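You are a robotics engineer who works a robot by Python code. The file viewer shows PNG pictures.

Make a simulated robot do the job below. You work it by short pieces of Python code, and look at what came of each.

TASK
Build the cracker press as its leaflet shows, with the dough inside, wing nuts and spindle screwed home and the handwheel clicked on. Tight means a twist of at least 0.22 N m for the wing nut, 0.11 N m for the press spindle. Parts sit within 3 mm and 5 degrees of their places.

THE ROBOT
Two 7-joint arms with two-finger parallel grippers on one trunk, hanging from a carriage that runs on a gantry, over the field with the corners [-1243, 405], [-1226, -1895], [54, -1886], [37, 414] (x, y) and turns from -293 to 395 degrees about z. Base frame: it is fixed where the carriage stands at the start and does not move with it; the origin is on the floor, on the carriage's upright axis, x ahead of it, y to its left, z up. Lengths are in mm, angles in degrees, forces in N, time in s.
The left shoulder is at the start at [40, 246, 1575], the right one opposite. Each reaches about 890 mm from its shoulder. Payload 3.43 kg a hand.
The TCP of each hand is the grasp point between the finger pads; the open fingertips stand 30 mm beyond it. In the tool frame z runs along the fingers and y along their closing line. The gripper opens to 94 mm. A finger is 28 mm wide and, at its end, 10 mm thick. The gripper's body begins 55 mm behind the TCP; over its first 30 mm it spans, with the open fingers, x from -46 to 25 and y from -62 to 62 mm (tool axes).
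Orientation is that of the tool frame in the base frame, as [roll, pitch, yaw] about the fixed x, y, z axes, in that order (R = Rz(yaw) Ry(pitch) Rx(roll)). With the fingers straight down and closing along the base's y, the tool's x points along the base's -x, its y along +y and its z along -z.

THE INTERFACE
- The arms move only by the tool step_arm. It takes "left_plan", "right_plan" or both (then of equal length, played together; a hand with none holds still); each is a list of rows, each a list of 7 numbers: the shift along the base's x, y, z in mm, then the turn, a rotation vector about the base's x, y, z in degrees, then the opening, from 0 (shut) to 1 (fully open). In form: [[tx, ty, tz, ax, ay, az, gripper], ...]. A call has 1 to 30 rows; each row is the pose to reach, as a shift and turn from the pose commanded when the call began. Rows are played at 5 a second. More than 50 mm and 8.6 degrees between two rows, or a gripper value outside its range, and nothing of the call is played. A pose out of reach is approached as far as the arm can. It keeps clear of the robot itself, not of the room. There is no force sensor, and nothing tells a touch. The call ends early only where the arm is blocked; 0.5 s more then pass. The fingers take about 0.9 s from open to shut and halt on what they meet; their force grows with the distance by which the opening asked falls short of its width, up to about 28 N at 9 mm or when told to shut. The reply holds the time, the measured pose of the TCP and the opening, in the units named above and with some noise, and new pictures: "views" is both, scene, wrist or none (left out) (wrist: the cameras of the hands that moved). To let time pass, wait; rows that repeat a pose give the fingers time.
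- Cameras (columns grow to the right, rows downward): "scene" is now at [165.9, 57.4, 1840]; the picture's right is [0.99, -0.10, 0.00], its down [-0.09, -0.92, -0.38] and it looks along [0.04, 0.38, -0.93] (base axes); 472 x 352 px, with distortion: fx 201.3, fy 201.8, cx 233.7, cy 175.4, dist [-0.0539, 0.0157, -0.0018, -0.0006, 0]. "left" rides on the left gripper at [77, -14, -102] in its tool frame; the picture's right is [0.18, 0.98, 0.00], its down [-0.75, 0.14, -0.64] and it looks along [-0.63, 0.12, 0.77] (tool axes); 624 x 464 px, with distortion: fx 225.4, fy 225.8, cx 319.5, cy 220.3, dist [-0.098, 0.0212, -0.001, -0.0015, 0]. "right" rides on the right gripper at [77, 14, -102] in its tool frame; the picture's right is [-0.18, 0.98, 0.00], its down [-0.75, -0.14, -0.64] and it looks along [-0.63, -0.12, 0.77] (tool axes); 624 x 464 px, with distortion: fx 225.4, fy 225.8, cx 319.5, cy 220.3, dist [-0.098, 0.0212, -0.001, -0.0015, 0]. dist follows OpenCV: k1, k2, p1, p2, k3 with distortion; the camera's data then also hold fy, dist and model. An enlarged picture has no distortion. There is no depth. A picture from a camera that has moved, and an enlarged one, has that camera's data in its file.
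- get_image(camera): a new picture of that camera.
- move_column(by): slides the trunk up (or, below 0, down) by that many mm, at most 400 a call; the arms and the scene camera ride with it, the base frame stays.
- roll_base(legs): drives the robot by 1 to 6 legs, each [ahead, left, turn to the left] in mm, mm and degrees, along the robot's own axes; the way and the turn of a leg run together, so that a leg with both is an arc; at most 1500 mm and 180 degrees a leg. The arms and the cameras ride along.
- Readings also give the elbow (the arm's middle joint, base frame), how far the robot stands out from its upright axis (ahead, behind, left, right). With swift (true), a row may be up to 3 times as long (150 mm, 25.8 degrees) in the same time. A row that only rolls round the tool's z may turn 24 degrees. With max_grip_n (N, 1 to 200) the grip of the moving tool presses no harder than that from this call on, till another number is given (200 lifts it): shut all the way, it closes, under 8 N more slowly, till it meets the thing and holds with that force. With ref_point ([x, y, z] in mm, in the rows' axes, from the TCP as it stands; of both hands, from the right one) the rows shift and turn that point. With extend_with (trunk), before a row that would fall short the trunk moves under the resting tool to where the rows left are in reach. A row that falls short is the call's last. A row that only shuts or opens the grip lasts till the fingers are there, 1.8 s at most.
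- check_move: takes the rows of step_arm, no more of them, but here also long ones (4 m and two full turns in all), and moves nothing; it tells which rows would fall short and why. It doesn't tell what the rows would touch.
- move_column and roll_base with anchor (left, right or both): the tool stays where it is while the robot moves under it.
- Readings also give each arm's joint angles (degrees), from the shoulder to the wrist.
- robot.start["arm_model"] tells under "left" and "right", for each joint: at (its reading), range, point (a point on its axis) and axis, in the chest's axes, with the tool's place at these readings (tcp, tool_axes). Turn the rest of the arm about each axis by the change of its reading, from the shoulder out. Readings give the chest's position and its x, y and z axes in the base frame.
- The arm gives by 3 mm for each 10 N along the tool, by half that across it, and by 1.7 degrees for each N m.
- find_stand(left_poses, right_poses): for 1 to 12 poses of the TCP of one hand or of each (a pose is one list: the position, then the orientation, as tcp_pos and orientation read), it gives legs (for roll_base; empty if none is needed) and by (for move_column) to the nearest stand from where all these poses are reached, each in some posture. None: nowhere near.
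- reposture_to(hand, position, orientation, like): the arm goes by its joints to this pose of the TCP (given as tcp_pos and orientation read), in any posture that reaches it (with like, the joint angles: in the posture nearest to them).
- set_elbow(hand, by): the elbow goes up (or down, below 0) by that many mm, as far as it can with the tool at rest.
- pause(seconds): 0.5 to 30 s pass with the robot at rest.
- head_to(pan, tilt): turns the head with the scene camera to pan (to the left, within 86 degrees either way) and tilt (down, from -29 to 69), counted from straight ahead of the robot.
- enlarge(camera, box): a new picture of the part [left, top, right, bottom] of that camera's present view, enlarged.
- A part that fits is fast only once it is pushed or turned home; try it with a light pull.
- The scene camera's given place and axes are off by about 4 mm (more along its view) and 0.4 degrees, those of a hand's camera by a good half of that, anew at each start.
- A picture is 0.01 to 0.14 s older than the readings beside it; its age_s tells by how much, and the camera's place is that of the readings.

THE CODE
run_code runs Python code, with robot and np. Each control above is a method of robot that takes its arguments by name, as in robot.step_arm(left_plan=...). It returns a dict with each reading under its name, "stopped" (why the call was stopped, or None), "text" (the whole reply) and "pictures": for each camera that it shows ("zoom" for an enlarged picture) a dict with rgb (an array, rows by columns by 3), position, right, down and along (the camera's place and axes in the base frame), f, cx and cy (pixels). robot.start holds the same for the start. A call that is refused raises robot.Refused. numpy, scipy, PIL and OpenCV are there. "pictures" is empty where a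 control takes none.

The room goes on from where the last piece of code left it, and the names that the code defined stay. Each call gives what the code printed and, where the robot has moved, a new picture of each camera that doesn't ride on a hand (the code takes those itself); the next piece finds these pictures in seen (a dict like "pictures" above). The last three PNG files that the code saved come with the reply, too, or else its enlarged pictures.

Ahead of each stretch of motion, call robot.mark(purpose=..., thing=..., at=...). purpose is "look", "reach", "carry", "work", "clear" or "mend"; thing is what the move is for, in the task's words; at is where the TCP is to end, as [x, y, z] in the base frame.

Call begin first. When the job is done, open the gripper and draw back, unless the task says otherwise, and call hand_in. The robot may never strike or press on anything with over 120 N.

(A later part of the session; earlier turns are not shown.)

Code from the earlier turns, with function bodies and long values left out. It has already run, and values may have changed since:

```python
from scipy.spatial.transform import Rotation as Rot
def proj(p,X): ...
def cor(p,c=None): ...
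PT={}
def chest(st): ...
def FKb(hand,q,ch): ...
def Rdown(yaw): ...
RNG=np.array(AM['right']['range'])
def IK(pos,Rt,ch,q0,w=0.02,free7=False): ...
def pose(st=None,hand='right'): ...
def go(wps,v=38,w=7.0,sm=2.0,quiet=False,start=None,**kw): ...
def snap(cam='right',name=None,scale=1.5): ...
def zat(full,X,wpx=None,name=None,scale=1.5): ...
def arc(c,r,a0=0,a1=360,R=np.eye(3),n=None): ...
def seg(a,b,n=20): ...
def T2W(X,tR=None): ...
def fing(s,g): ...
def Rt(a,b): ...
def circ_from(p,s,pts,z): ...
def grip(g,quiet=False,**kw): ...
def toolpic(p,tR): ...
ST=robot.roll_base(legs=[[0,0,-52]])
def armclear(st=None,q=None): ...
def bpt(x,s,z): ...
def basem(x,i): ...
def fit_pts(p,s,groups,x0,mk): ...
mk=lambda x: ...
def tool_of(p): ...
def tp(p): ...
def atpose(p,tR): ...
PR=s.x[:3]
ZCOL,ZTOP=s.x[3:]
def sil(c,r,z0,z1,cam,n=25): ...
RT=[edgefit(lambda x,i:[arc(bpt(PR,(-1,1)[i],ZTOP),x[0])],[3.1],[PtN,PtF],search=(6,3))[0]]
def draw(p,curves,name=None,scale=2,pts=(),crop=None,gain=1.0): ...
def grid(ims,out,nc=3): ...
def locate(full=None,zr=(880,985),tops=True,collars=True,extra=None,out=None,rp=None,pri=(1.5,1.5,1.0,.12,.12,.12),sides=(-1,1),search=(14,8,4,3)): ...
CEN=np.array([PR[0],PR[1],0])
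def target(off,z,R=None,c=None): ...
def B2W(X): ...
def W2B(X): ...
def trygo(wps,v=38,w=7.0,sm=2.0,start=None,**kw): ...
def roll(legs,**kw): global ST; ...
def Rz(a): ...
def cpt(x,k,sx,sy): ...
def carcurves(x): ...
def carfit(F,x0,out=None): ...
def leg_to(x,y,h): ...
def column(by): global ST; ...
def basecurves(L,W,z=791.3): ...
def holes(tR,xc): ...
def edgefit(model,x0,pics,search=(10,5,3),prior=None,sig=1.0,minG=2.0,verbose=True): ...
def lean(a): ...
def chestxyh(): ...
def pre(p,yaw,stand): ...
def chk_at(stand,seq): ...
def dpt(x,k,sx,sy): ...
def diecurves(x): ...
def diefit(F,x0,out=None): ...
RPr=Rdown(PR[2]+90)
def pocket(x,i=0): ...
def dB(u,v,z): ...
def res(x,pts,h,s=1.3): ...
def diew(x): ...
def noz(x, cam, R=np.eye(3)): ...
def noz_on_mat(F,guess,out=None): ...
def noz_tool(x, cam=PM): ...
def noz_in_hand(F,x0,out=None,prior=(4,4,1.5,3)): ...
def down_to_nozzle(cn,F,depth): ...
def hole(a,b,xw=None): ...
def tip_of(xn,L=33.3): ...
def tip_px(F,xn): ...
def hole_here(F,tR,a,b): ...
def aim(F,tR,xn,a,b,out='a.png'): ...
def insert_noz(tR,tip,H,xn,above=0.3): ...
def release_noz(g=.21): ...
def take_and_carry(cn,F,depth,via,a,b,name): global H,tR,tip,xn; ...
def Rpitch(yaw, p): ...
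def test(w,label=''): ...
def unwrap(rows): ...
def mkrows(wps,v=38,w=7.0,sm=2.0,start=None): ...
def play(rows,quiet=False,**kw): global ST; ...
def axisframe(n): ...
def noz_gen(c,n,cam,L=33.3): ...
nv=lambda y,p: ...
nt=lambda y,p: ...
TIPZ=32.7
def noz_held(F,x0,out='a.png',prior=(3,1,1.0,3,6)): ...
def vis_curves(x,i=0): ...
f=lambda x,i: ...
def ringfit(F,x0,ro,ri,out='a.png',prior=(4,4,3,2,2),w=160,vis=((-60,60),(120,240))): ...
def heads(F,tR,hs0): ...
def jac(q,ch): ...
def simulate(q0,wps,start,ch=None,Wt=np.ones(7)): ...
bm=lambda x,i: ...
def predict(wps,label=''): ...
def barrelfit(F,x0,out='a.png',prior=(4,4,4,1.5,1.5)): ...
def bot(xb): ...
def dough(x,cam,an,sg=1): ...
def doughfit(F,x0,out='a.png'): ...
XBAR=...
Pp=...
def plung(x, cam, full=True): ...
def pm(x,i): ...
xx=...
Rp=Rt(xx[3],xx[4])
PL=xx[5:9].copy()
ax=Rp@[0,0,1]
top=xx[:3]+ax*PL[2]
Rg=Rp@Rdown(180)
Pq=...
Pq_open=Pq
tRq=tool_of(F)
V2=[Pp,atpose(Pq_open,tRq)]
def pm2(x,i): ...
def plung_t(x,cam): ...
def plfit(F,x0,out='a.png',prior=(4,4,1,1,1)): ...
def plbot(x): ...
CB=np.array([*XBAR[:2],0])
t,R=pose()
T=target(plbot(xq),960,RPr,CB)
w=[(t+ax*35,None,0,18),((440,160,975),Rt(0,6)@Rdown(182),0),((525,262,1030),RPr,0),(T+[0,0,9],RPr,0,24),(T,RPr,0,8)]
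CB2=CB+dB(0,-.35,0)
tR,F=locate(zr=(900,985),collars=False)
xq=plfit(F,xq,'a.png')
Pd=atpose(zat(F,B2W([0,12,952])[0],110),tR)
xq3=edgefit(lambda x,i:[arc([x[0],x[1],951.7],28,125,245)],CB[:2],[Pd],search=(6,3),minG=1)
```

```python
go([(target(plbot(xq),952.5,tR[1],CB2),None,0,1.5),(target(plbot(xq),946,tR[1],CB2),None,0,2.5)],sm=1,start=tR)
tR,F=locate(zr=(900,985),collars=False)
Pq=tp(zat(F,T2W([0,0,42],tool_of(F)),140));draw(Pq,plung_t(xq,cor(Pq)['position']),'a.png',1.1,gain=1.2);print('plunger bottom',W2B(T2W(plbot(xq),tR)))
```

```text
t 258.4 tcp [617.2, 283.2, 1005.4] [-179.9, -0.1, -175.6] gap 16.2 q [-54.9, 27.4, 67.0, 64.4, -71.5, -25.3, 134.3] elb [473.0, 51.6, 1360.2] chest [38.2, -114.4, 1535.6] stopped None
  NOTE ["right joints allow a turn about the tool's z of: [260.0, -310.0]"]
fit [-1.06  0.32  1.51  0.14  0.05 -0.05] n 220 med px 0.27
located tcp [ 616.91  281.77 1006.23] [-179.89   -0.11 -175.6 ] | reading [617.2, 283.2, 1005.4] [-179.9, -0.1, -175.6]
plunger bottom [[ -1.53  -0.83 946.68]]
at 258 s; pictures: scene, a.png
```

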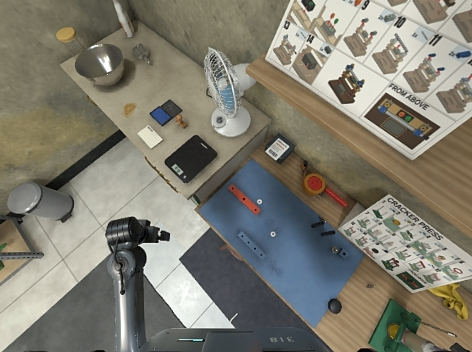

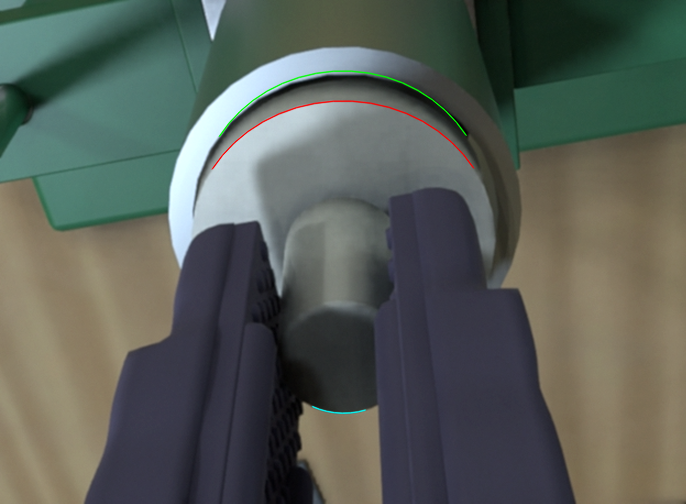

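```python
go([(tR[0]+dB(.3,.1,0)+[0,0,986-tR[0][2]],None,0,6)],sm=1.5,start=tR)
robot.mark(purpose='clear',thing='plunger',at=[618,282,1015])
play([[0,0,0,0,0,0,.32],[0,0,0,0,0,0,.32]],quiet=True)
t,R=pose();go([(t+[0,0,30],None,.36)],v=16)
tR,F=locate(zr=(900,985),collars=False)
Pd=atpose(zat(F,B2W([0,0,945])[0],130),tR)
xs_=edgefit(lambda x,i:[arc([x[0],x[1],x[2]-.3],PL[1]-.1,-90,90)]+sil(x,PL[1],x[2]-12,x[2]-3,cor(Pd)['position'],10),[*CB[:2],957.5],[Pd],search=(14,8,3),prior=[.4,.4,5],minG=1);print('stem top',W2B(xs_))
draw(Pd,[arc(xs_,PL[1]),arc(XBAR[:3],24.25),arc(xs_-[0,0,PL[2]],PL[0],-70,70)],'a.png',1.2,gain=1.3)
```

```text
t 259.7 tcp [618.9, 284.2, 985.3] [-179.9, -0.1, -175.6] gap 16.2 q [-53.0, 28.1, 64.8, 60.7, -68.6, -25.0, 131.6] elb [470.3, 60.3, 1351.9] chest [38.2, -114.4, 1535.6] stopped None
  NOTE ["right joints allow a turn about the tool's z of: [250.0, -320.0]"]
t 262.2 tcp [617.6, 283.2, 1016.2] [-179.9, 0.0, -175.6] gap 33.2 q [-55.8, 27.2, 68.1, 66.1, -72.9, -25.4, 135.7] elb [476.5, 50.5, 1362.5] chest [38.3, -114.4, 1535.6] stopped None
  NOTE ["right joints allow a turn about the tool's z of: [50.0, -310.0]"]
fit [-1.66  0.32  1.35  0.03  0.06 -0.08] n 220 med px 0.48
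located tcp [ 617.27  282.25 1016.51] [-179.94   -0.08 -175.59] | reading [617.6, 283.2, 1016.2] [-179.9, 0.0, -175.6]
fit [617.51 282.55 963.48] n 50 med px 0.27
stem top [[ -0.56  -0.04 963.48]]
at 262 s; pictures: scene, a.png
```

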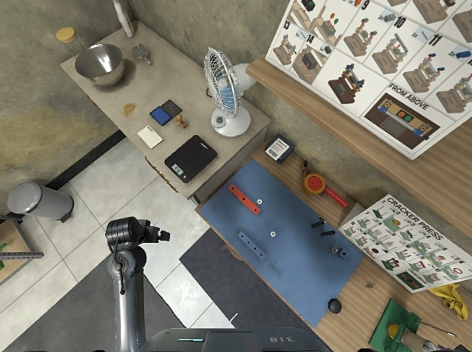

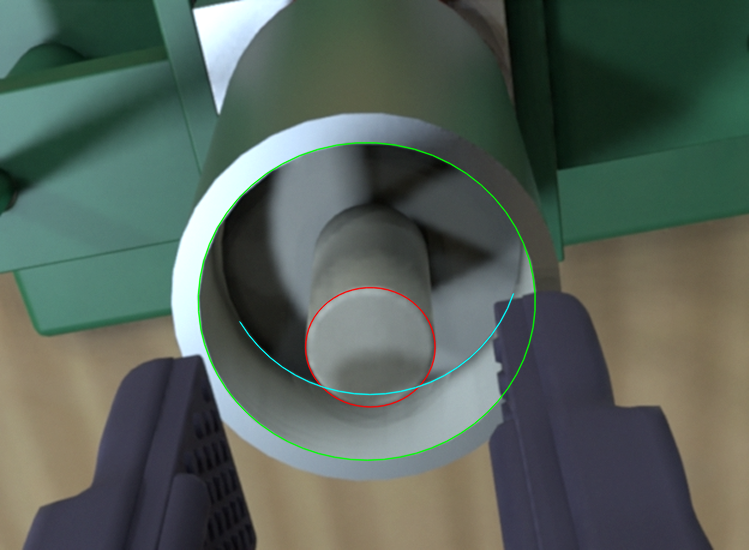

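```python
Pplung=Pd
pN_,pF_=bpt(PR,-1,0),bpt(PR,1,0)
def P3(p,z): return (p[0],p[1],z)
sp1,sp2=PT['sp1'],PT['sp2'];print(sp1,sp2)
w0=[((520,275,1018),None,.36),((250,330,985),Rdown(230),.36),(P3(sp2,960),Rdown(240),.36),(P3(sp2,892),None,.36)]
for post,nm in((pN_,'near'),(pF_,'far')):
    w=w0+[(P3(sp2,940),None,0),((200,310,1000),Rdown(230),0),((450,270,1125),Rdown(200),0),(P3(post,1125),RPr,0),(P3(post,965),RPr,0)]
    o=predict(w,nm);test(w,nm);print('   max wrist z',max(k[2][2] for k in o).round(),'j1 min',min(k[0][0] for k in o).round(),'j5',min(k[0][4] for k in o).round())
```

```text
[ 87.45 398.32 901.41] [147.63 398.76 901.02]
near end q [-55.  18.  67.  64. -65. -25. 124.] elb [ 455.    3. 1346.] min shelf clr 200.0 at [ 336.  171. 1242.] j6 min -59.0 j7 124.0 167.0
near FAIL at [ 455.  267. 1122.] [ 180.    0. -160.] (row 22: joint 1, 5 at its end (1 is at the shoulder); short by 47.0 mm and 5.0 degrees; another posture of the arm reaches the last pose; with extend_with the robot looks for a place from which the r
   max wrist z 1310.0 j1 min -66.0 j5 -84.0
far end q [-46.  43.  49.  44. -63. -16. 136.] elb [ 470.  154. 1362.] min shelf clr 170.0 at [ 470.  154. 1362.] j6 min -59.0 j7 128.0 167.0
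far FAIL at [ 454.  277. 1122.] [-180.    0. -160.] (row 22: joint 1, 5 at its end (1 is at the shoulder); short by 44.0 mm and 5.0 degrees; another posture of the arm reaches the last pose; with extend_with the robot looks for a place from which the r
   max wrist z 1312.0 j1 min -66.0 j5 -84.0
at 262 s; pictures: scene
```

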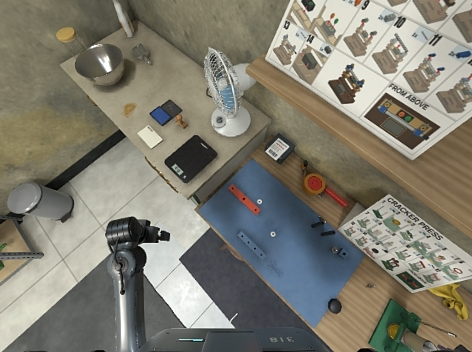

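```python
def vt(stand,zc,seq,label=''):
    """test a path as if the robot stood at stand with chest height zc (the arm riding along)"""
    dz=chest(ST)[0][2]-zc;w=[]
    for s_ in seq:
        x0,y0,h0=chestxyh();d=stand[2]-h0
        p=Rz(-d)@(np.array(s_[0],float)-[stand[0],stand[1],0])+[x0,y0,dz];w.append((p,None if s_[1] is None else Rz(-d)@s_[1],s_[2]))
    return w
for stand,zc in (((37,-114,134.7),1610),((33,-70,110),1610),((33,-70,120),1600)):
    for post,nm in((pN_,'near'),(pF_,'far')):
        seq=[((250,330,1000),Rdown(230),.36),(P3(sp2,960),Rdown(240),.36),(P3(sp2,892),None,.36),(P3(sp2,940),None,0),((250,350,1010),Rdown(230),0),((500,310,1120),Rdown(200),0),(P3(post,1122),RPr,0),(P3(post,965),RPr,0)]
        w=[((520,275,1018),None,.36)]+vt(stand,zc,seq)
        print(stand,zc,end=' ');o=predict(w,nm);test(w,'    ')
```

```text
(37, -114, 134.7) 1610 near end q [-46.  23.  61.  44. -55. -21. 111.] elb [ 442.   51. 1315.] min shelf clr 206.0 at [ 311.  171. 1231.] j6 min -56.0 j7 110.0 149.0
     38 every row is in reach
(37, -114, 134.7) 1610 far end q [-21.  45.  72.   7. -42. -37.  84.] elb [ 418.  223. 1329.] min shelf clr 102.0 at [ 420.  231. 1336.] j6 min -56.0 j7 84.0 149.0
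     37 every row is in reach
(33, -70, 110) 1610 near end q [-36.  35.  36.  61. -55. -29. 123.] elb [ 430.  135. 1305.] min shelf clr 153.0 at [ 439.  179. 1328.] j6 min -66.0 j7 104.0 157.0
     43 every row is in reach
(33, -70, 110) 1610 far end q [ -3.  47.  12.  33. -55. -27. 124.] elb [ 352.  278. 1309.] min shelf clr 74.0 at [ 352.  278. 1309.] j6 min -66.0 j7 104.0 157.0
     42 every row is in reach
(33, -70, 120) 1600 near end q [-45.  27.  49.  61. -56. -26. 120.] elb [ 443.   73. 1314.] min shelf clr 198.0 at [ 263.  190. 1221.] j6 min -64.0 j7 109.0 153.0
     41 every row is in reach
(33, -70, 120) 1600 far end q [-23.  45.  31.  39. -56. -24. 126.] elb [ 408.  220. 1316.] min shelf clr 120.0 at [ 408.  220. 1316.] j6 min -64.0 j7 109.0 154.0
     40 every row is in reach
at 262 s; pictures: scene
```

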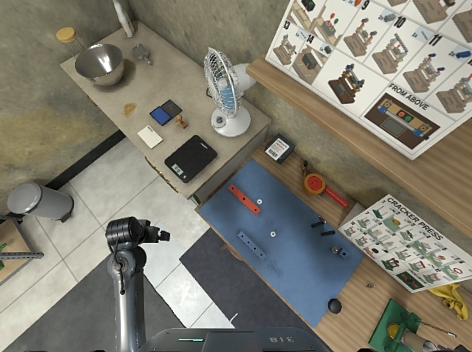

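```python
def caps_of(q,ch):
    t,R,P,A=FKb('right',q,ch)
    return {'up':(P[1],P[3],55),'elb':(P[3]-A[3]*25,P[3]+A[3]*25,52),'fore':(P[3],P[4],42),'j5':(P[4]-A[4]*25,P[4]+A[4]*25,45),'j6':(P[5]-A[5]*25,P[5]+A[5]*25,43)}
def shelfclr(q,ch):
    o={}
    for n,(a,b,r_) in caps_of(q,ch).items():
        E=seg(a,b,12);o[n]=np.hypot(np.maximum(380-E[:,1],0),np.maximum(np.maximum(1390-E[:,2],E[:,2]-1422),0)).min()-r_
    k=min(o,key=o.get);return round(o[k]),k
def predict(wps,label='',ch=None,q0=None,start=None):
    ch=ch or chest(ST);o=simulate(ST['right_joint angles'] if q0 is None else q0,wps,start or pose(),ch);Q=np.array([k[0] for k in o])
    cl=[shelfclr(q,ch) for q in Q];i=int(np.argmin([c[0] for c in cl]))
    print(label,'end q',Q[-1].round(),'| shelf',cl[i],'q',Q[i].round(),'| min',Q.min(0).round(),'max',Q.max(0).round());return o
def swivel(pos,R,ch,q0):
    q=IK(np.array(pos,float),R,ch,np.array(q0,float),w=.001)[0];out=[]
    for sg in(1,-1):
        qq=q.copy();prev=None
        for k in range(60):
            t,R_,P,J=jac(qq,ch);n=np.linalg.svd(J)[2][-1]
            if prev is None: n=n*np.sign(n[0])*sg
            elif n@prev<0: n=-n
            prev=n;qq=qq+n*6
            for _ in range(3):
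                t,R_,P,J=jac(qq,ch);qq=qq+np.degrees(np.linalg.pinv(J)@np.concatenate([(np.array(pos)-t)/1000,Rot.from_matrix(R@R_.T).as_rotvec()]))
            if (qq<RNG[:,0]).any() or (qq>RNG[:,1]).any(): break
            if k%4==0: out.append((sg*k,qq.copy(),P[3]))
    for k,qq,e in sorted(out,key=lambda a:a[0]): print('  ',qq.round(),'elb',e.round(),shelfclr(qq,ch))
for zc in (1590,):
    ch=(np.array([37,-114,zc]),Rz(134.7));print(zc);swivel(P3(pF_,1115),RPr,ch,[-46,43,49,64,-63,-26,136])
```

```text
1590
   [-52.  38.  72.  61. -81. -28. 142.] elb [ 482.  113. 1429.] (-19, 'j5')
   [-58.  39.  66.  63. -77. -21. 146.] elb [ 492.  113. 1449.] (-25, 'j5')
at 262 s; pictures: none, as the robot has not moved
```

```python
for zc in (1590,):
    ch=(np.array([37,-114,zc]),Rz(134.7));print(zc,'far high');swivel(P3(pF_,1115),RPr,ch,[0,20,90,80,0,-100,20])
    print('far low');swivel(P3(pF_,965),RPr,ch,[0,20,90,60,0,-80,20])
print('lean');ch=chest(ST)
for az,tl in ((184,30),(230,30),(184,45)):
    R=Rz(az)@Rot.from_euler('y',tl,degrees=True).as_matrix()@Rdown(0);print(az,tl,R[:,2]);swivel(P3(pF_,1110),R,ch,[-20,20,80,80,-20,-60,60])
```

```text
1590 far high
   [ -8.  31.  88.  61.  81. -99. -38.] elb [ 351.  202. 1317.] (28, 'j5')
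   [ -8.  26.  89.  68.  65. -99. -23.] elb [ 339.  185. 1303.] (28, 'j5')
   [ -7.  23.  92.  73.  47. -99.  -8.] elb [ 327.  174. 1293.] (28, 'j5')
   [ -6.  21.  96.  76.  29. -99.   7.] elb [ 316.  168. 1287.] (34, 'j5')
   [ -4.  20. 102.  78.   1. -98.  28.] elb [ 307.  167. 1283.] (42, 'j6')
   [ -5.  20. 100.  78.  10. -98.  21.] elb [ 309.  166. 1284.] (42, 'j6')
   [ -4.  21. 107.  77. -18. -99.  42.] elb [ 308.  171. 1284.] (42, 'j6')
   [ -3.  22. 112.  75. -36. -99.  56.] elb [ 315.  177. 1289.] (42, 'j6')
   [ -4.  25. 116.  71. -54. -99.  71.] elb [ 327.  184. 1297.] (43, 'j6')
   [ -5.  29. 119.  65. -71. -99.  86.] elb [ 344.  190. 1308.] (44, 'j6')
far low
   [-42.  58.  -7.  39. -35.  20. 168.] elb [ 457.  218. 1435.] (64, 'fore')
   [-39.  54.   6.  33. -45.  13. 154.] elb [ 450.  211. 1418.] (69, 'fore')
   [-35.  51.  19.  26. -52.   4. 140.] elb [ 441.  211. 1404.] (74, 'fore')
   [-31.  48.  33.  21. -56.  -7. 126.] elb [ 433.  212. 1395.] (81, 'fore')
   [-30.  45.  49.  20. -56. -20. 115.] elb [ 431.  204. 1387.] (94, 'fore')
   [-28.  41.  65.  23. -54. -34. 104.] elb [ 428.  187. 1375.] (114, 'fore')
   [-25.  36.  79.  29. -50. -47.  93.] elb [ 416.  170. 1355.] (128, 'j5')
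   [-21.  31.  89.  35. -43. -58.  79.] elb [ 395.  160. 1333.] (141, 'j5')
   [-15.  27.  97.  40. -31. -66.  63.] elb [ 369.  160. 1314.] (150, 'j5')
   [-10.  25. 101.  44. -16. -70.  46.] elb [ 347.  168. 1303.] (152, 'j5')
   [ -4.  26. 104.  45.   7. -71.  21.] elb [ 328.  191. 1300.] (138, 'elb')
   [ -6.  25. 103.  46.  -1. -72.  29.] elb [ 332.  182. 1299.] (147, 'elb')
   [ -0.  29. 107.  43.  23. -69.   4.] elb [ 325.  213. 1307.] (114, 'elb')
   [  3.  33. 113.  38.  36. -63. -13.] elb [ 330.  236. 1321.] (85, 'elb')
   [  6.  39. 123.  32.  46. -54. -27.] elb [ 344.  257. 1342.] (56, 'elb')
   [  6.  45. 137.  26.  52. -42. -40.] elb [ 363.  267. 1363.] (41, 'elb')
lean
184 30 [ 0.5   0.03 -0.87]
   [-59.  30.  67.  92. -73. -56. 159.] elb [ 487.   59. 1381.] (10, 'j5')
   [-46.  24.  75.  91. -76. -67. 146.] elb [ 449.   55. 1323.] (27, 'j5')
   [-36.  19.  83.  92. -72. -76. 130.] elb [ 408.   58. 1280.] (50, 'j5')
   [-29.  14.  86.  94. -60. -81. 112.] elb [ 376.   58. 1256.] (62, 'j6')
   [-26.  11.  86.  97. -44. -83.  95.] elb [ 355.   54. 1243.] (62, 'j6')
   [-24.   8.  83.  99. -18. -84.  70.] elb [ 335.   49. 1233.] (65, 'j6')
   [-25.   9.  85.  98. -27. -84.  78.] elb [ 340.   50. 1235.] (64, 'j6')
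   [-23.   8.  81.  99.   0. -85.  55.] elb [ 327.   51. 1229.] (68, 'j6')
   [-22.   8.  78.  99.  18. -84.  39.] elb [ 323.   58. 1226.] (72, 'j6')
   [-20.   9.  76.  98.  36. -84.  23.] elb [ 320.   70. 1224.] (75, 'j6')
   [-17.  11.  75.  95.  52. -82.   7.] elb [ 315.   90. 1221.] (74, 'j6')
   [-12.  13.  76.  93.  67. -79. -11.] elb [ 304.  120. 1218.] (70, 'j6')
   [ -3.  15.  82.  91.  75. -72. -28.] elb [ 277.  162. 1217.] (58, 'j5')
   [ 10.  17.  92.  91.  75. -61. -43.] elb [ 241.  215. 1225.] (40, 'j5')
   [ 23.  20. 102.  92.  70. -50. -54.] elb [ 209.  272. 1251.] (23, 'j5')
   [ 37.  26. 111.  94.  63. -40. -65.] elb [ 191.  326. 1293.] (11, 'j5')
   [ 50.  32. 118.  95.  54. -31. -76.] elb [ 189.  372. 1350.] (-33, 'elb')
   [ 64.  40. 124.  97.  43. -23. -86.] elb [ 204.  404. 1414.] (-55, 'up')
   [ 79.  48. 127.  98.  32. -17. -97.] elb [ 234.  419. 1477.] (-42, 'fore')
   [  95.   56.  127.   99.   20.  -13. -108.] elb [ 274.  416. 1531.] (-42, 'fore')
   [ 113.   62.  123.   99.   10.  -12. -117.] elb [ 315.  400. 1571.] (-39, 'fore')
230 30 [ 0.32  0.38 -0.87]
   [-56.  13.  75.  97. -52. -38.  87.] elb [ 446.  -23. 1347.] (84, 'j6')
   [-42.  10.  86.  96. -59. -47.  76.] elb [ 402.   -6. 1291.] (86, 'j6')
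   [-29.   8.  97.  95. -64. -56.  63.] elb [ 356.   29. 1247.] (90, 'j6')
   [-10.   9. 112.  96. -62. -69.  40.] elb [ 292.   97. 1213.] (98, 'j6')
   [-16.   9. 108.  95. -64. -65.  48.] elb [ 312.   74. 1220.] (95, 'j6')
   [ -1.  10. 117.  97. -53. -75.  22.] elb [ 259.  135. 1207.] (102, 'j6')
   [  5.  10. 119.  99. -39. -78.   4.] elb [ 234.  159. 1207.] (95, 'j6')
   [ 10.  10. 118. 101. -23. -79. -13.] elb [ 218.  177. 1209.] (90, 'j6')
   [ 13.  11. 117. 101.  -6. -80. -30.] elb [ 207.  192. 1213.] (85, 'j6')
   [ 15.  12. 115. 101.  11. -80. -47.] elb [ 203.  208. 1218.] (83, 'j6')
   [ 18.  14. 114. 100.  28. -79. -63.] elb [ 204.  226. 1226.] (81, 'j6')
   [ 21.  18. 114.  99.  43. -77. -81.] elb [ 210.  250. 1238.] (64, 'j5')
   [ 25.  23. 116.  97.  56. -74. -99.] elb [ 217.  282. 1259.] (46, 'j5')
   [  33.   31.  121.   95.   64.  -67. -117.] elb [ 226.  324. 1295.] (34, 'j5')
   [  44.   40.  126.   95.   64.  -58. -133.] elb [ 242.  366. 1349.] (-32, 'elb')
   [  58.   50.  130.   96.   60.  -48. -146.] elb [ 268.  393. 1412.] (-55, 'up')
   [  73.   59.  130.   97.   54.  -40. -157.] elb [ 302.  401. 1472.] (-28, 'fore')
   [  91.   67.  125.   98.   47.  -34. -166.] elb [ 335.  392. 1520.] (-5, 'fore')
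184 45 [ 0.71  0.05 -0.71]
   [-66.  34.  55.  96. -61. -67. 166.] elb [ 500.   69. 1410.] (32, 'j5')
   [-58.  26.  59.  98. -53. -73. 148.] elb [ 477.   40. 1368.] (50, 'j5')
   [-54.  21.  61.  99. -40. -76. 129.] elb [ 456.   20. 1341.] (71, 'j5')
   [-51.  17.  61. 101. -24. -78. 112.] elb [ 438.    7. 1323.] (87, 'j6')
   [-48.  14.  60. 101.  -8. -79.  95.] elb [ 423.    1. 1309.] (87, 'j6')
   [-44.  12.  58. 101.  17. -78.  70.] elb [ 403.    4. 1288.] (90, 'j6')
   [-45.  13.  58. 101.   9. -79.  78.] elb [ 410.    2. 1295.] (89, 'j6')
   [-39.  11.  57. 100.  33. -77.  52.] elb [ 387.   14. 1272.] (95, 'j6')
   [-33.  10.  58.  98.  47. -75.  34.] elb [ 365.   31. 1252.] (100, 'j6')
   [-25.   9.  62.  97.  58. -70.  16.] elb [ 330.   56. 1230.] (105, 'j6')
   [-13.   7.  71.  96.  62. -62.  -1.] elb [ 283.   91. 1210.] (102, 'j6')
   [ -0.   6.  82.  96.  61. -53. -15.] elb [ 231.  138. 1202.] (87, 'j5')
   [ 13.   7.  93.  97.  56. -45. -28.] elb [ 185.  193. 1212.] (73, 'j5')
   [ 27.  11. 104.  98.  48. -37. -40.] elb [ 151.  253. 1240.] (61, 'j5')
   [ 40.  16. 115.  99.  39. -30. -51.] elb [ 134.  311. 1285.] (50, 'elb')
   [ 53.  24. 124. 100.  29. -25. -63.] elb [ 137.  362. 1341.] (-23, 'elb')
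   [ 66.  32. 131. 101.  18. -21. -75.] elb [ 159.  400. 1404.] (-55, 'up')
   [ 78.  42. 136. 102.   6. -19. -87.] elb [ 199.  420. 1466.] (-42, 'fore')
   [ 92.  53. 139. 102.  -5. -19. -98.] elb [ 252.  421. 1520.] (-42, 'fore')
   [ 108.   62.  137.  101.  -16.  -20. -109.] elb [ 307.  404. 1557.] (-42, 'fore')
   [ 126.   69.  130.  101.  -24.  -23. -118.] elb [ 352.  381. 1578.] (-41, 'fore')
at 262 s; pictures: none, as the robot has not moved
```

```python
def Rlean(az,tl): return Rz(az)@Rot.from_euler('y',tl,degrees=True).as_matrix()@Rdown(0)
RS=Rlean(230,30);ZSP=902.
def sp_grasp(c,ztop=ZSP): return np.array([c[0],c[1],ztop-25])-RS@[0,0,15]
G=sp_grasp(sp2)
w=[((520,272,1018),None,.4),((280,300,985),Rlean(215,15),.42),(G-RS@[0,0,55],RS,.42,28)]
offb=RS.T@(np.array([*sp2[:2],786])-G);print(offb)
wf=w+[(G,None,.42),(G+[0,0,40],None,0),((230,330,1010),None,0),((470,310,1125),None,0),(target(offb,1016,RS,pF_),None,0),(target(offb,861,RS,pF_),None,0)]
predict(wf);test(wf)
robot.mark(purpose='reach',thing='first spacer (leaflet step 10)',at=[float(v) for v in G])
if trygo(w):
    F=snap('right','a.png',1.3);S=snap('scene');Zs=zat(S,[*CEN[:2],930],79,'b.png',2)
```

```text
[45.5  -0.   93.81]
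 end q [-53.  18.  51.  78. -24. -27.  78.] | shelf (85, 'j6') q [-66.  13.  68. 107. -48. -36.  99.] | min [-66.   5. -30.  69. -76. -79.  78.] max [-12.  51.  68. 129. -14. -26. 150.]
 39 every row is in reach
t 266.4 tcp [124.0, 370.9, 937.3] [179.9, 29.9, -129.8] gap 39.5 q [-15.1, 41.9, -27.2, 99.8, -12.6, -80.6, 134.6] elb [370.5, 210.5, 1275.2] chest [38.3, -114.4, 1535.2] stopped None
  NOTE ["right joints allow a turn about the tool's z of: [150.0, -360.0]"]
at 266 s; pictures: scene, a.png, b.png
```

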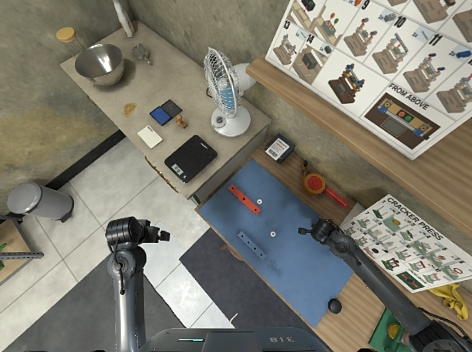

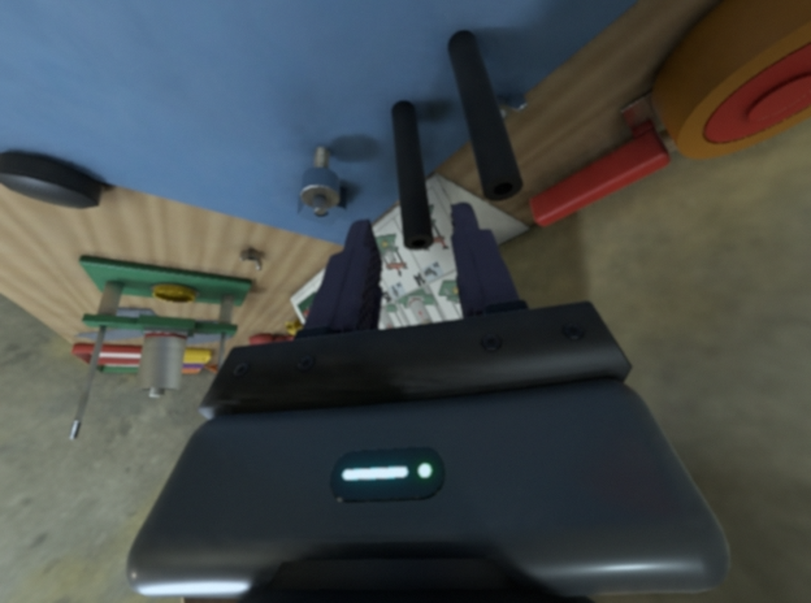

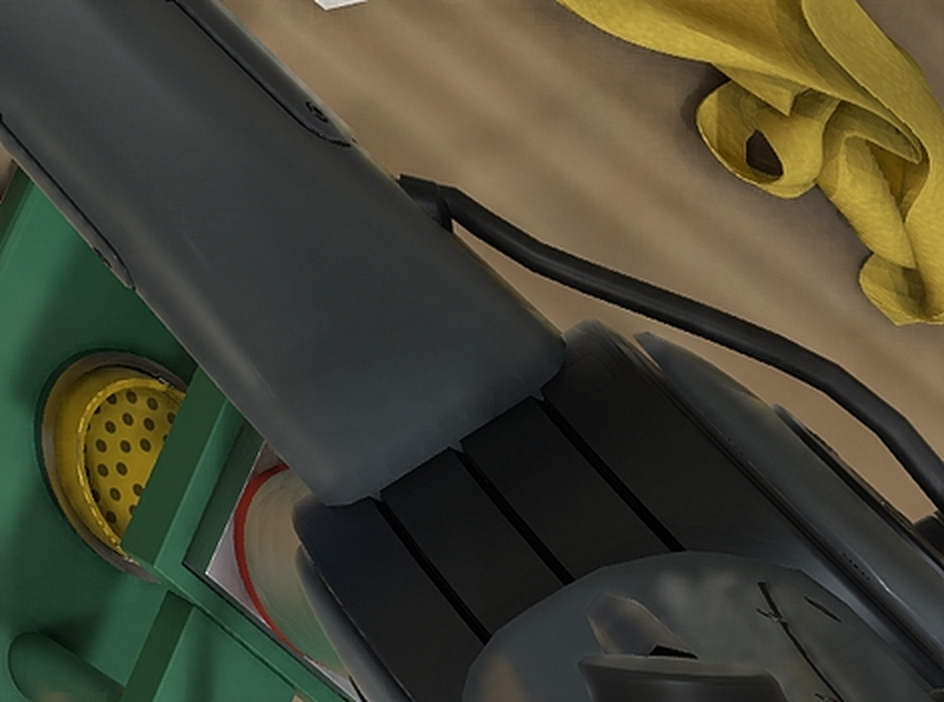

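```python
FS=F
Ps=zat(F,[*CEN[:2],905],130);im=draw(Ps,[arc(XBAR[:3],28),arc([*XBAR[:2],958.5],9),arc([*XBAR[:2],963.5],9)],None,1.7,gain=1.3).rotate(180);im.save('a.png')
SPa=zat(F,[217.7,364.8,820],104);NBa=zat(F,[99.7,450.9,795],104);HWa=zat(F,[371,184,790],104);NAa=zat(F,[446.7,364.3,785],104)
grid([draw(p,[],None,.9,gain=1.6).rotate(180) for p in(SPa,NBa,HWa,NAa)],'b.png',2)
```

```text
at 266 s; pictures: a.png, b.png
```

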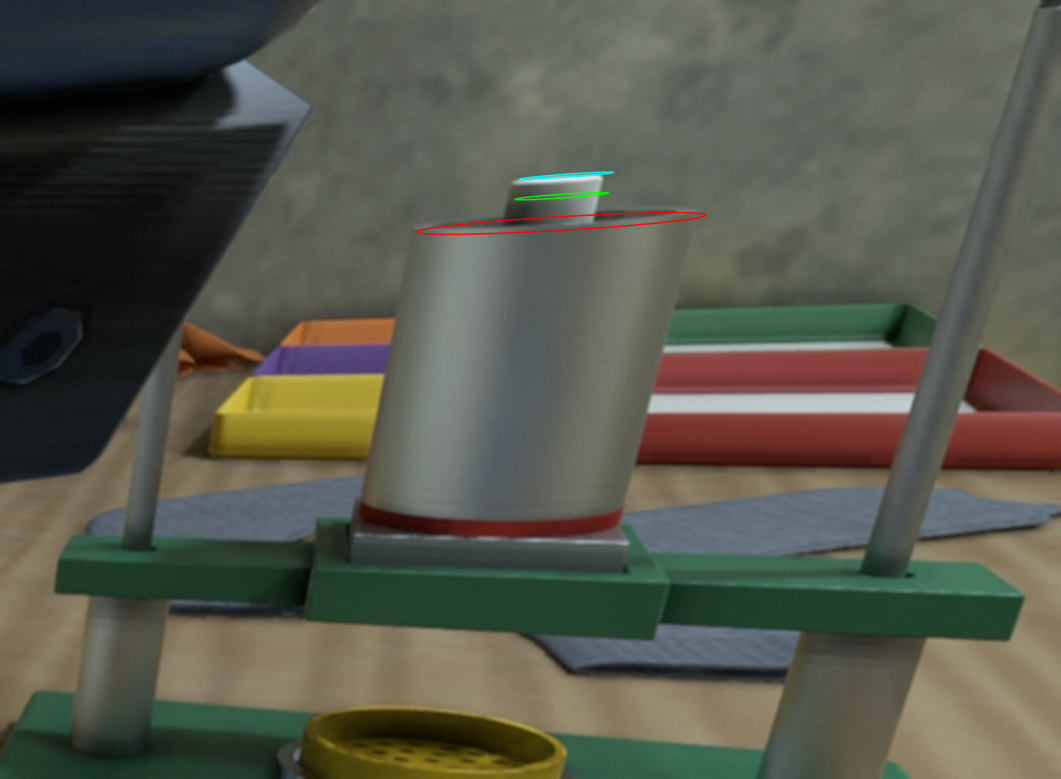

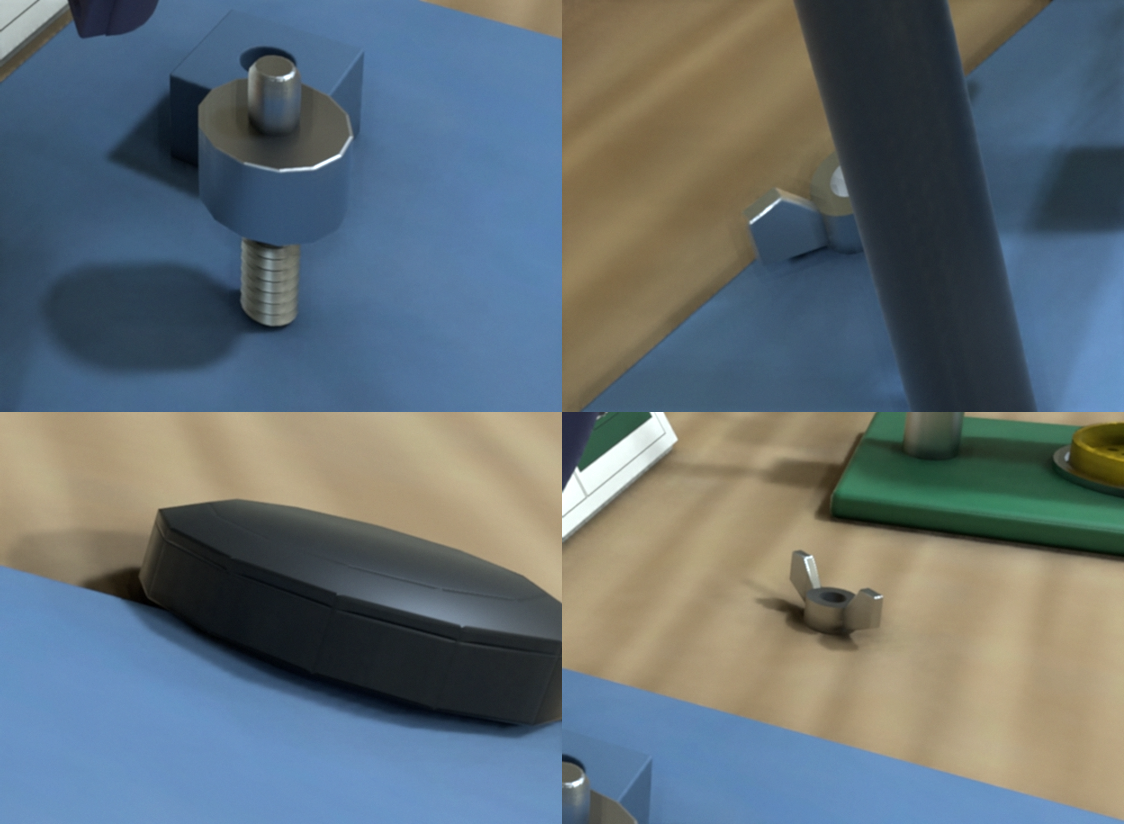

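```python
def spacer(c,n,cam,L,r,ri,top=True,zr=(4,None)):
    """c: bottom centre, n: unit axis upward"""
    R=axisframe(-np.array(n));cl=(cam-c)@R;a=np.degrees(np.arctan2(cl[1],cl[0]));O=np.zeros(3)
    cs=sil(O,r,zr[0],zr[1] or L-4,cl,30)+[arc(O,r,a-65,a+65)]
    if top: cs+=[arc([0,0,L],ri,n=30),arc([0,0,L-.2],r-.1,a+100,a+260)]
    return [k@R.T+c for k in cs]
Psp=zat(F,[sp2[0],sp2[1],850],190);cam=cor(Psp)['position']
xs2=edgefit(lambda x,i:spacer(np.array([x[0],x[1],786]),[0,0,1],cam,x[2],x[3],x[4]),[*sp2[:2],116,9,4.8],[Psp],search=(10,6,3),minG=.5)
draw(Psp,spacer(np.array([*xs2[:2],786]),[0,0,1],cam,*xs2[2:]),'a.png',1.5,gain=1.6,crop=(250,0,800,690))
Psp1=zat(F,[sp1[0],sp1[1],850],230)
xs1=edgefit(lambda x,i:spacer(np.array([x[0],x[1],786]),[0,0,1],cam,x[2],x[3],x[4]),[*sp1[:2],116,9,4.8],[Psp1],search=(10,6,3),minG=.5)
```

```text
fit [150.09 398.87 115.69   9.36   4.47] n 137 med px 0.22
fit [ 89.6  398.34 115.69   9.35   4.52] n 137 med px 0.26
at 266 s; pictures: a.png
```

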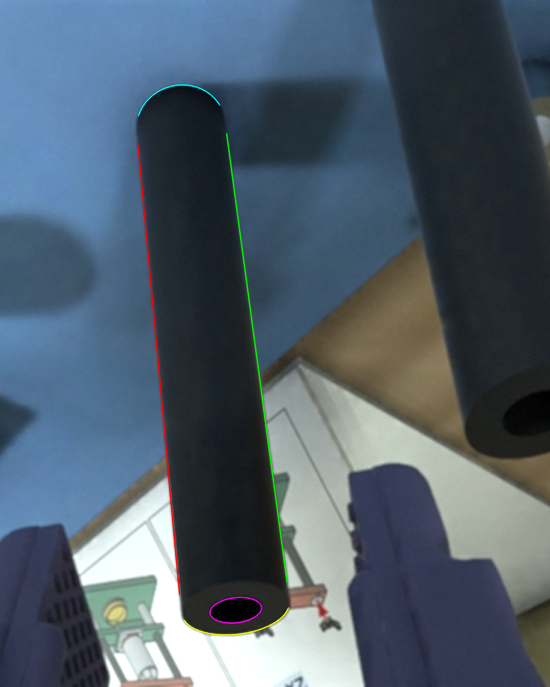

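```python
LS,RSP=115.7,9.35;SP1=np.array([*xs1[:2],0]);SP2=np.array([*xs2[:2],0]);ZSP=786+LS
def spfit(F,x0,out='a.png',top=False,prior=(4,4,4,2,2)):
    P_=tp(zat(F,T2W([18,0,50],tool_of(F)),210));cam=cor(P_)['position']
    f=lambda x,i:spacer(np.array(x[:3]),spax(x),cam,LS,RSP,4.5,top,(4,62))
    x=edgefit(f,x0,[P_],search=(10,6,3),prior=prior,minG=.5);draw(P_,f(x,0),out,1.3,gain=1.6,crop=(200,0,620,590));return x
def spax(x): return Rt(x[3],x[4])@RS.T@[0,0,1.]
def take_spacer(c,F):
    G=sp_grasp(c,ZSP);go([(G,RS,.4)],v=16,start=tool_of(F))
    F=snap('right');b=RS.T@(np.array([c[0],c[1],786])-G)
    x=spfit(F,[*b,0,0],top=True,prior=(4,4,4,.3,.3));return x
xsp=take_spacer(SP2,F)
```

```text
t 268.1 tcp [145.5, 394.4, 889.3] [-180.0, 30.1, -130.3] gap 37.4 q [-10.4, 42.5, -32.2, 88.3, -11.7, -71.8, 136.1] elb [351.4, 225.9, 1275.2] chest [38.2, -115.4, 1534.3] stopped None
  NOTE ["right joints allow a turn about the tool's z of: [150.0, -360.0]"]
fit [46.42 -0.31 92.11  0.08  0.02] n 81 med px 0.01
at 268 s; pictures: scene, a.png
```

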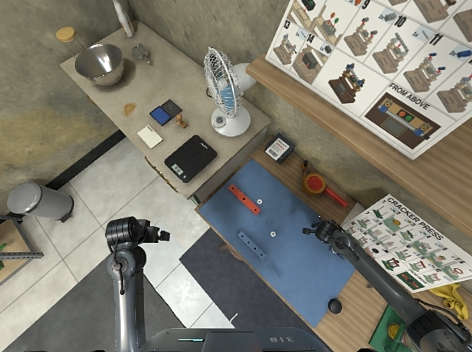

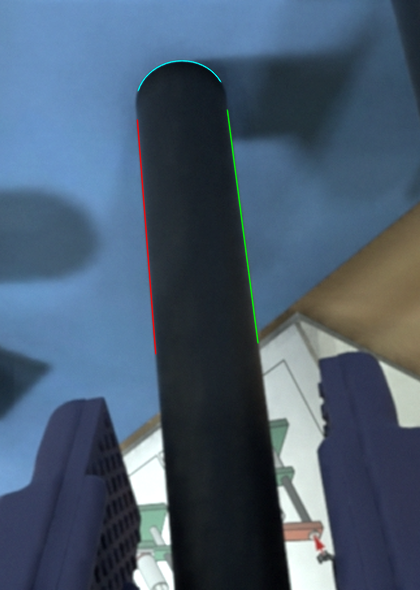

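```python
def loc_post(sg,F=None,out=None,zlo=880,zhi=985,extra=None):
    F=F or snap('right');c0=cor(F)['position'];c=bpt(PR,sg,0);d=c0-c;an=np.degrees(np.arctan2(d[1],d[0]))
    ex=[(P3(c,1003),104,[arc(P3(c,ZTOP),RT[0],an-80,an+80,n=24)])]
    H,Wd=F['rgb'].shape[:2];u,v=proj(cor(F),XBAR[:3])[0]
    if (XBAR[:3]-c0)@cor(F)['along']>20 and 20<u<Wd-20 and 10<v<H: ex.append((XBAR[:3],150,[arc(XBAR[:3],28),arc(XBAR[:3],24.25,an-70,an+70)]))
    return locate(F,zr=(zlo,zhi),tops=False,collars=False,sides=(sg,),extra=ex+(extra or []),out=out,pri=(1.5,1.5,1.0,.15,.15,.15))
def carry_spacer(post,sg,xsp,via):
    grip(0,max_grip_n=18)
    xsp=spfit(snap('right'),xsp,prior=(1.5,1.5,1.5,1,1));b=xsp[:3]
    t,R=pose();T=target(b,1022,RS,post)
    robot.mark(purpose='carry',thing='spacer',at=[float(v) for v in target(b,861,RS,post)])
    w=[(t+[0,0,40],None,0,20)]+via+[(T+[-25,-12,10],RS,0,26),(T,RS,0,12)]
    predict(w)
    if not trygo(w,v=32): return None
    print(shelfclr(ST['right_joint angles'],chest(ST)))
    tR,F=loc_post(sg,out='b.png');x2=spfit(F,xsp,prior=(1,1,1,1,1));print('foot',W2B(T2W(x2[:3],tR)),'axis',tR[1]@spax(x2));return tR,F,x2
tR,F,xsp=carry_spacer(pF_,1,xsp,[((230,335,1010),None,0),((450,315,1122),None,0)])
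```

```text
t 269.2 tcp [145.6, 394.4, 889.4] [-180.0, 30.1, -130.3] gap 21.6 q [-10.4, 42.5, -32.2, 88.3, -11.7, -71.8, 136.1] elb [351.4, 225.9, 1275.2] chest [38.2, -115.4, 1534.3] stopped None
  NOTE ["right joints allow a turn about the tool's z of: [150.0, -360.0]"]
fit [46.48  0.2  91.93 -0.49  0.01] n 81 med px 0.01
 end q [-65.  16.  71. 101. -50. -34.  97.] | shelf (74, 'j6') q [-66.  14.  71. 106. -51. -36. 100.] | min [-66.   7. -31.  89. -51. -79.  97.] max [-11.  48.  71. 130. -12. -34. 139.]
t 274.7 tcp [609.0, 361.4, 1124.5] [180.0, 30.0, -129.9] gap 21.6 q [-51.1, 11.8, 81.2, 99.0, -58.8, -41.8, 85.6] elb [435.1, -21.4, 1329.2] chest [37.6, -115.2, 1535.0] stopped None
  NOTE ["right joints allow a turn about the tool's z of: [340.0, -270.0]"]
(74, 'j6')
fit [-0.67 -0.83  0.31 -0.02  0.03 -0.  ] n 104 med px 0.7
located tcp [ 607.33  359.48 1125.91] [ 179.89   30.02 -129.83] | reading [609.0, 361.4, 1124.5] [180.0, 30.0, -129.9]
fit [46.52  0.3  92.14 -0.58  0.12] n 81 med px 0.04
foot [[  81.42    0.88 1022.86]] axis [ 0.01 -0.01  1.  ]
at 275 s; pictures: scene, b.png, a.png
```

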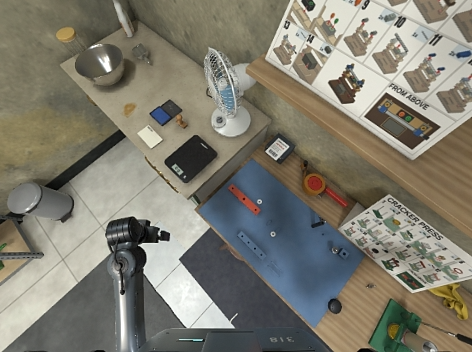

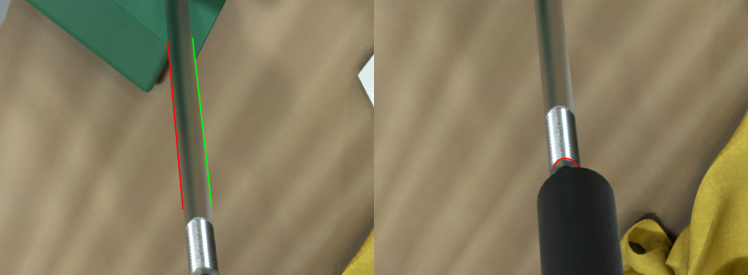

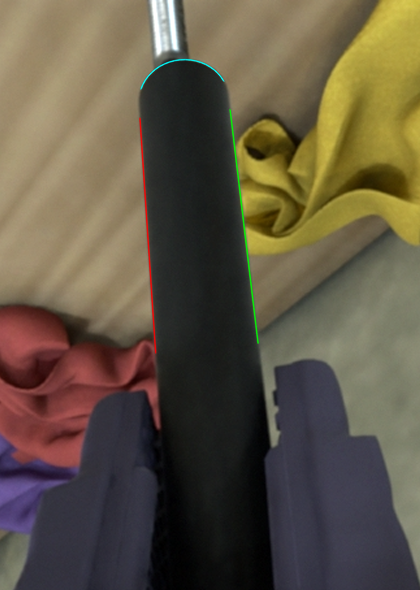

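```python
def upright(R,ax_tool):
    a=R@ax_tool;v=np.cross(a,[0,0,1.]);return Rot.from_rotvec(v).as_matrix()@R
def spacer_on(post,sg,tR,xsp):
    Ru=upright(tR[1],spax(xsp));b=xsp[:3]
    go([(target(b,1014,Ru,post),Ru,0,4),(target(b,1001,Ru,post),Ru,0,3.5)],sm=1.5,start=tR)
    F=snap('right');c=bpt(PR,sg,0)
    tR,F=locate(F,zr=(880,975),tops=False,collars=False,sides=(sg,),pri=(1.5,1.5,1.0,.15,.15,.15));x2=spfit(F,xsp,prior=(1,1,1,1,1));print('foot',W2B(T2W(x2[:3],tR)),'axis',tR[1]@spax(x2));return tR,F,x2,Ru
tR,F,xsp2,Ru=spacer_on(pF_,1,tR,xsp)
```

```text
t 276.6 tcp [611.4, 362.4, 1111.5] [-179.5, 30.5, -129.4] gap 21.7 q [-50.4, 11.1, 79.3, 97.8, -54.4, -41.9, 82.0] elb [426.1, -18.8, 1323.2] chest [39.0, -113.8, 1535.7] stopped None
  NOTE ["right joints allow a turn about the tool's z of: [340.0, -260.0]"]
fit [-2.05 -1.06  0.    0.    0.12  0.01] n 80 med px 0.5
located tcp [ 609.86  360.43 1111.33] [-179.53   30.46 -129.43] | reading [611.4, 362.4, 1111.5] [-179.5, 30.5, -129.4]
fit [49.88  0.33 91.07 -0.36 -0.19] n 81 med px 0.21
foot [[  79.68   -0.5  1007.54]] axis [-0.01 -0.01  1.  ]
at 277 s; pictures: scene, a.png
```

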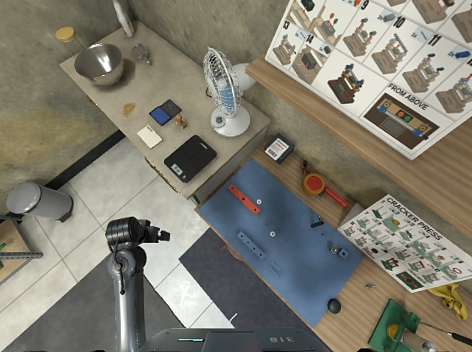

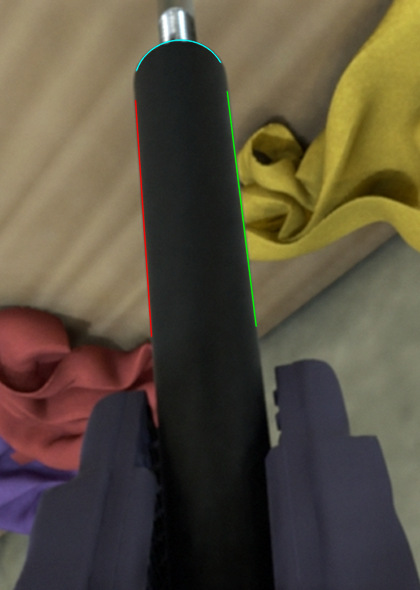

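```python
Pf=atpose(zat(F,P3(pF_,1003),104),tR);cam=cor(Pf)['position']
P_=tp(zat(F,T2W([18,0,50],tool_of(F)),210));camt=cor(P_)['position']
piv=xsp[:3]+spax(xsp)*108
def swing(x):
    n=Rot.from_euler('xy',[x[2],x[0]],degrees=True).apply(spax(xsp));return piv-n*(108-x[1]),n
for th in (-2,2):
    xx=edgefit(lambda x,i:spacer(*swing(x),camt,LS,RSP,4.5,False,(4,62)),[th,0,0],[P_],search=(16,8,4,3),minG=.5)
    b,n=swing(xx);print(b,W2B(T2W(b,tR)),tR[1]@n)
draw(Pf,[arc(P3(pF_,991.5),4),arc(P3(pF_,ZTOP),3)]+[T2W(c,tR) for c in spacer(b,n,camt,LS,RSP,4.5,False,(4,62))],'a.png',1.3,gain=1.5)
S=snap('scene');Zs=zat(S,P3(pF_,1020),60,'b.png',1.6)
```

```text
fit [ 3.23  5.87 -0.19] n 72 med px 0.23
[48.48  0.54 84.02] [[  78.16    1.33 1014.33]] [0.04 0.04 1.  ]
fit [ 3.12  1.9  -0.18] n 81 med px 0.24
[50.48  0.57 87.45] [[  78.17    1.32 1010.35]] [0.03 0.03 1.  ]
at 277 s; pictures: a.png, b.png
```

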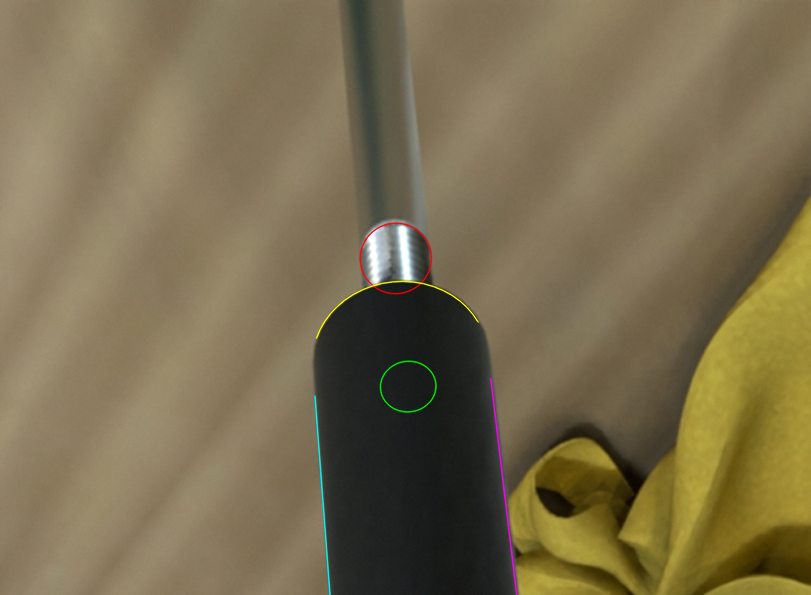

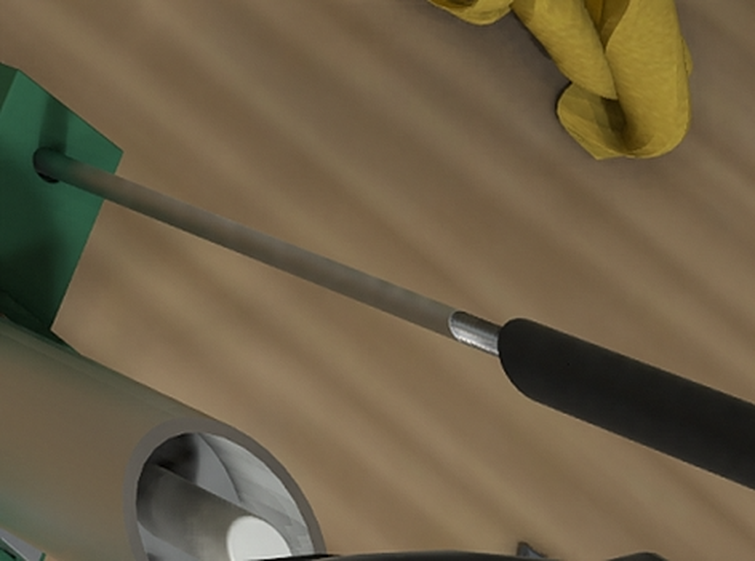

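```python
import inspect
print(xsp,piv,b,n,tR)
F=snap('right','a.png',1.5);S=snap('scene');zat(S,P3(pF_,1020),60,'b.png')
```

```text
[46.52  0.3  92.14 -0.58  0.12] [-7.67 -0.64 -1.28] [50.48  0.57 87.45] [-0.55 -0.01 -0.84] (array([ 609.86,  360.43, 1111.33]), array([[-0.55, -0.77,  0.33],
       [-0.67,  0.64,  0.39],
       [-0.51, -0.01, -0.86]]))
at 277 s; pictures: a.png, b.png
```

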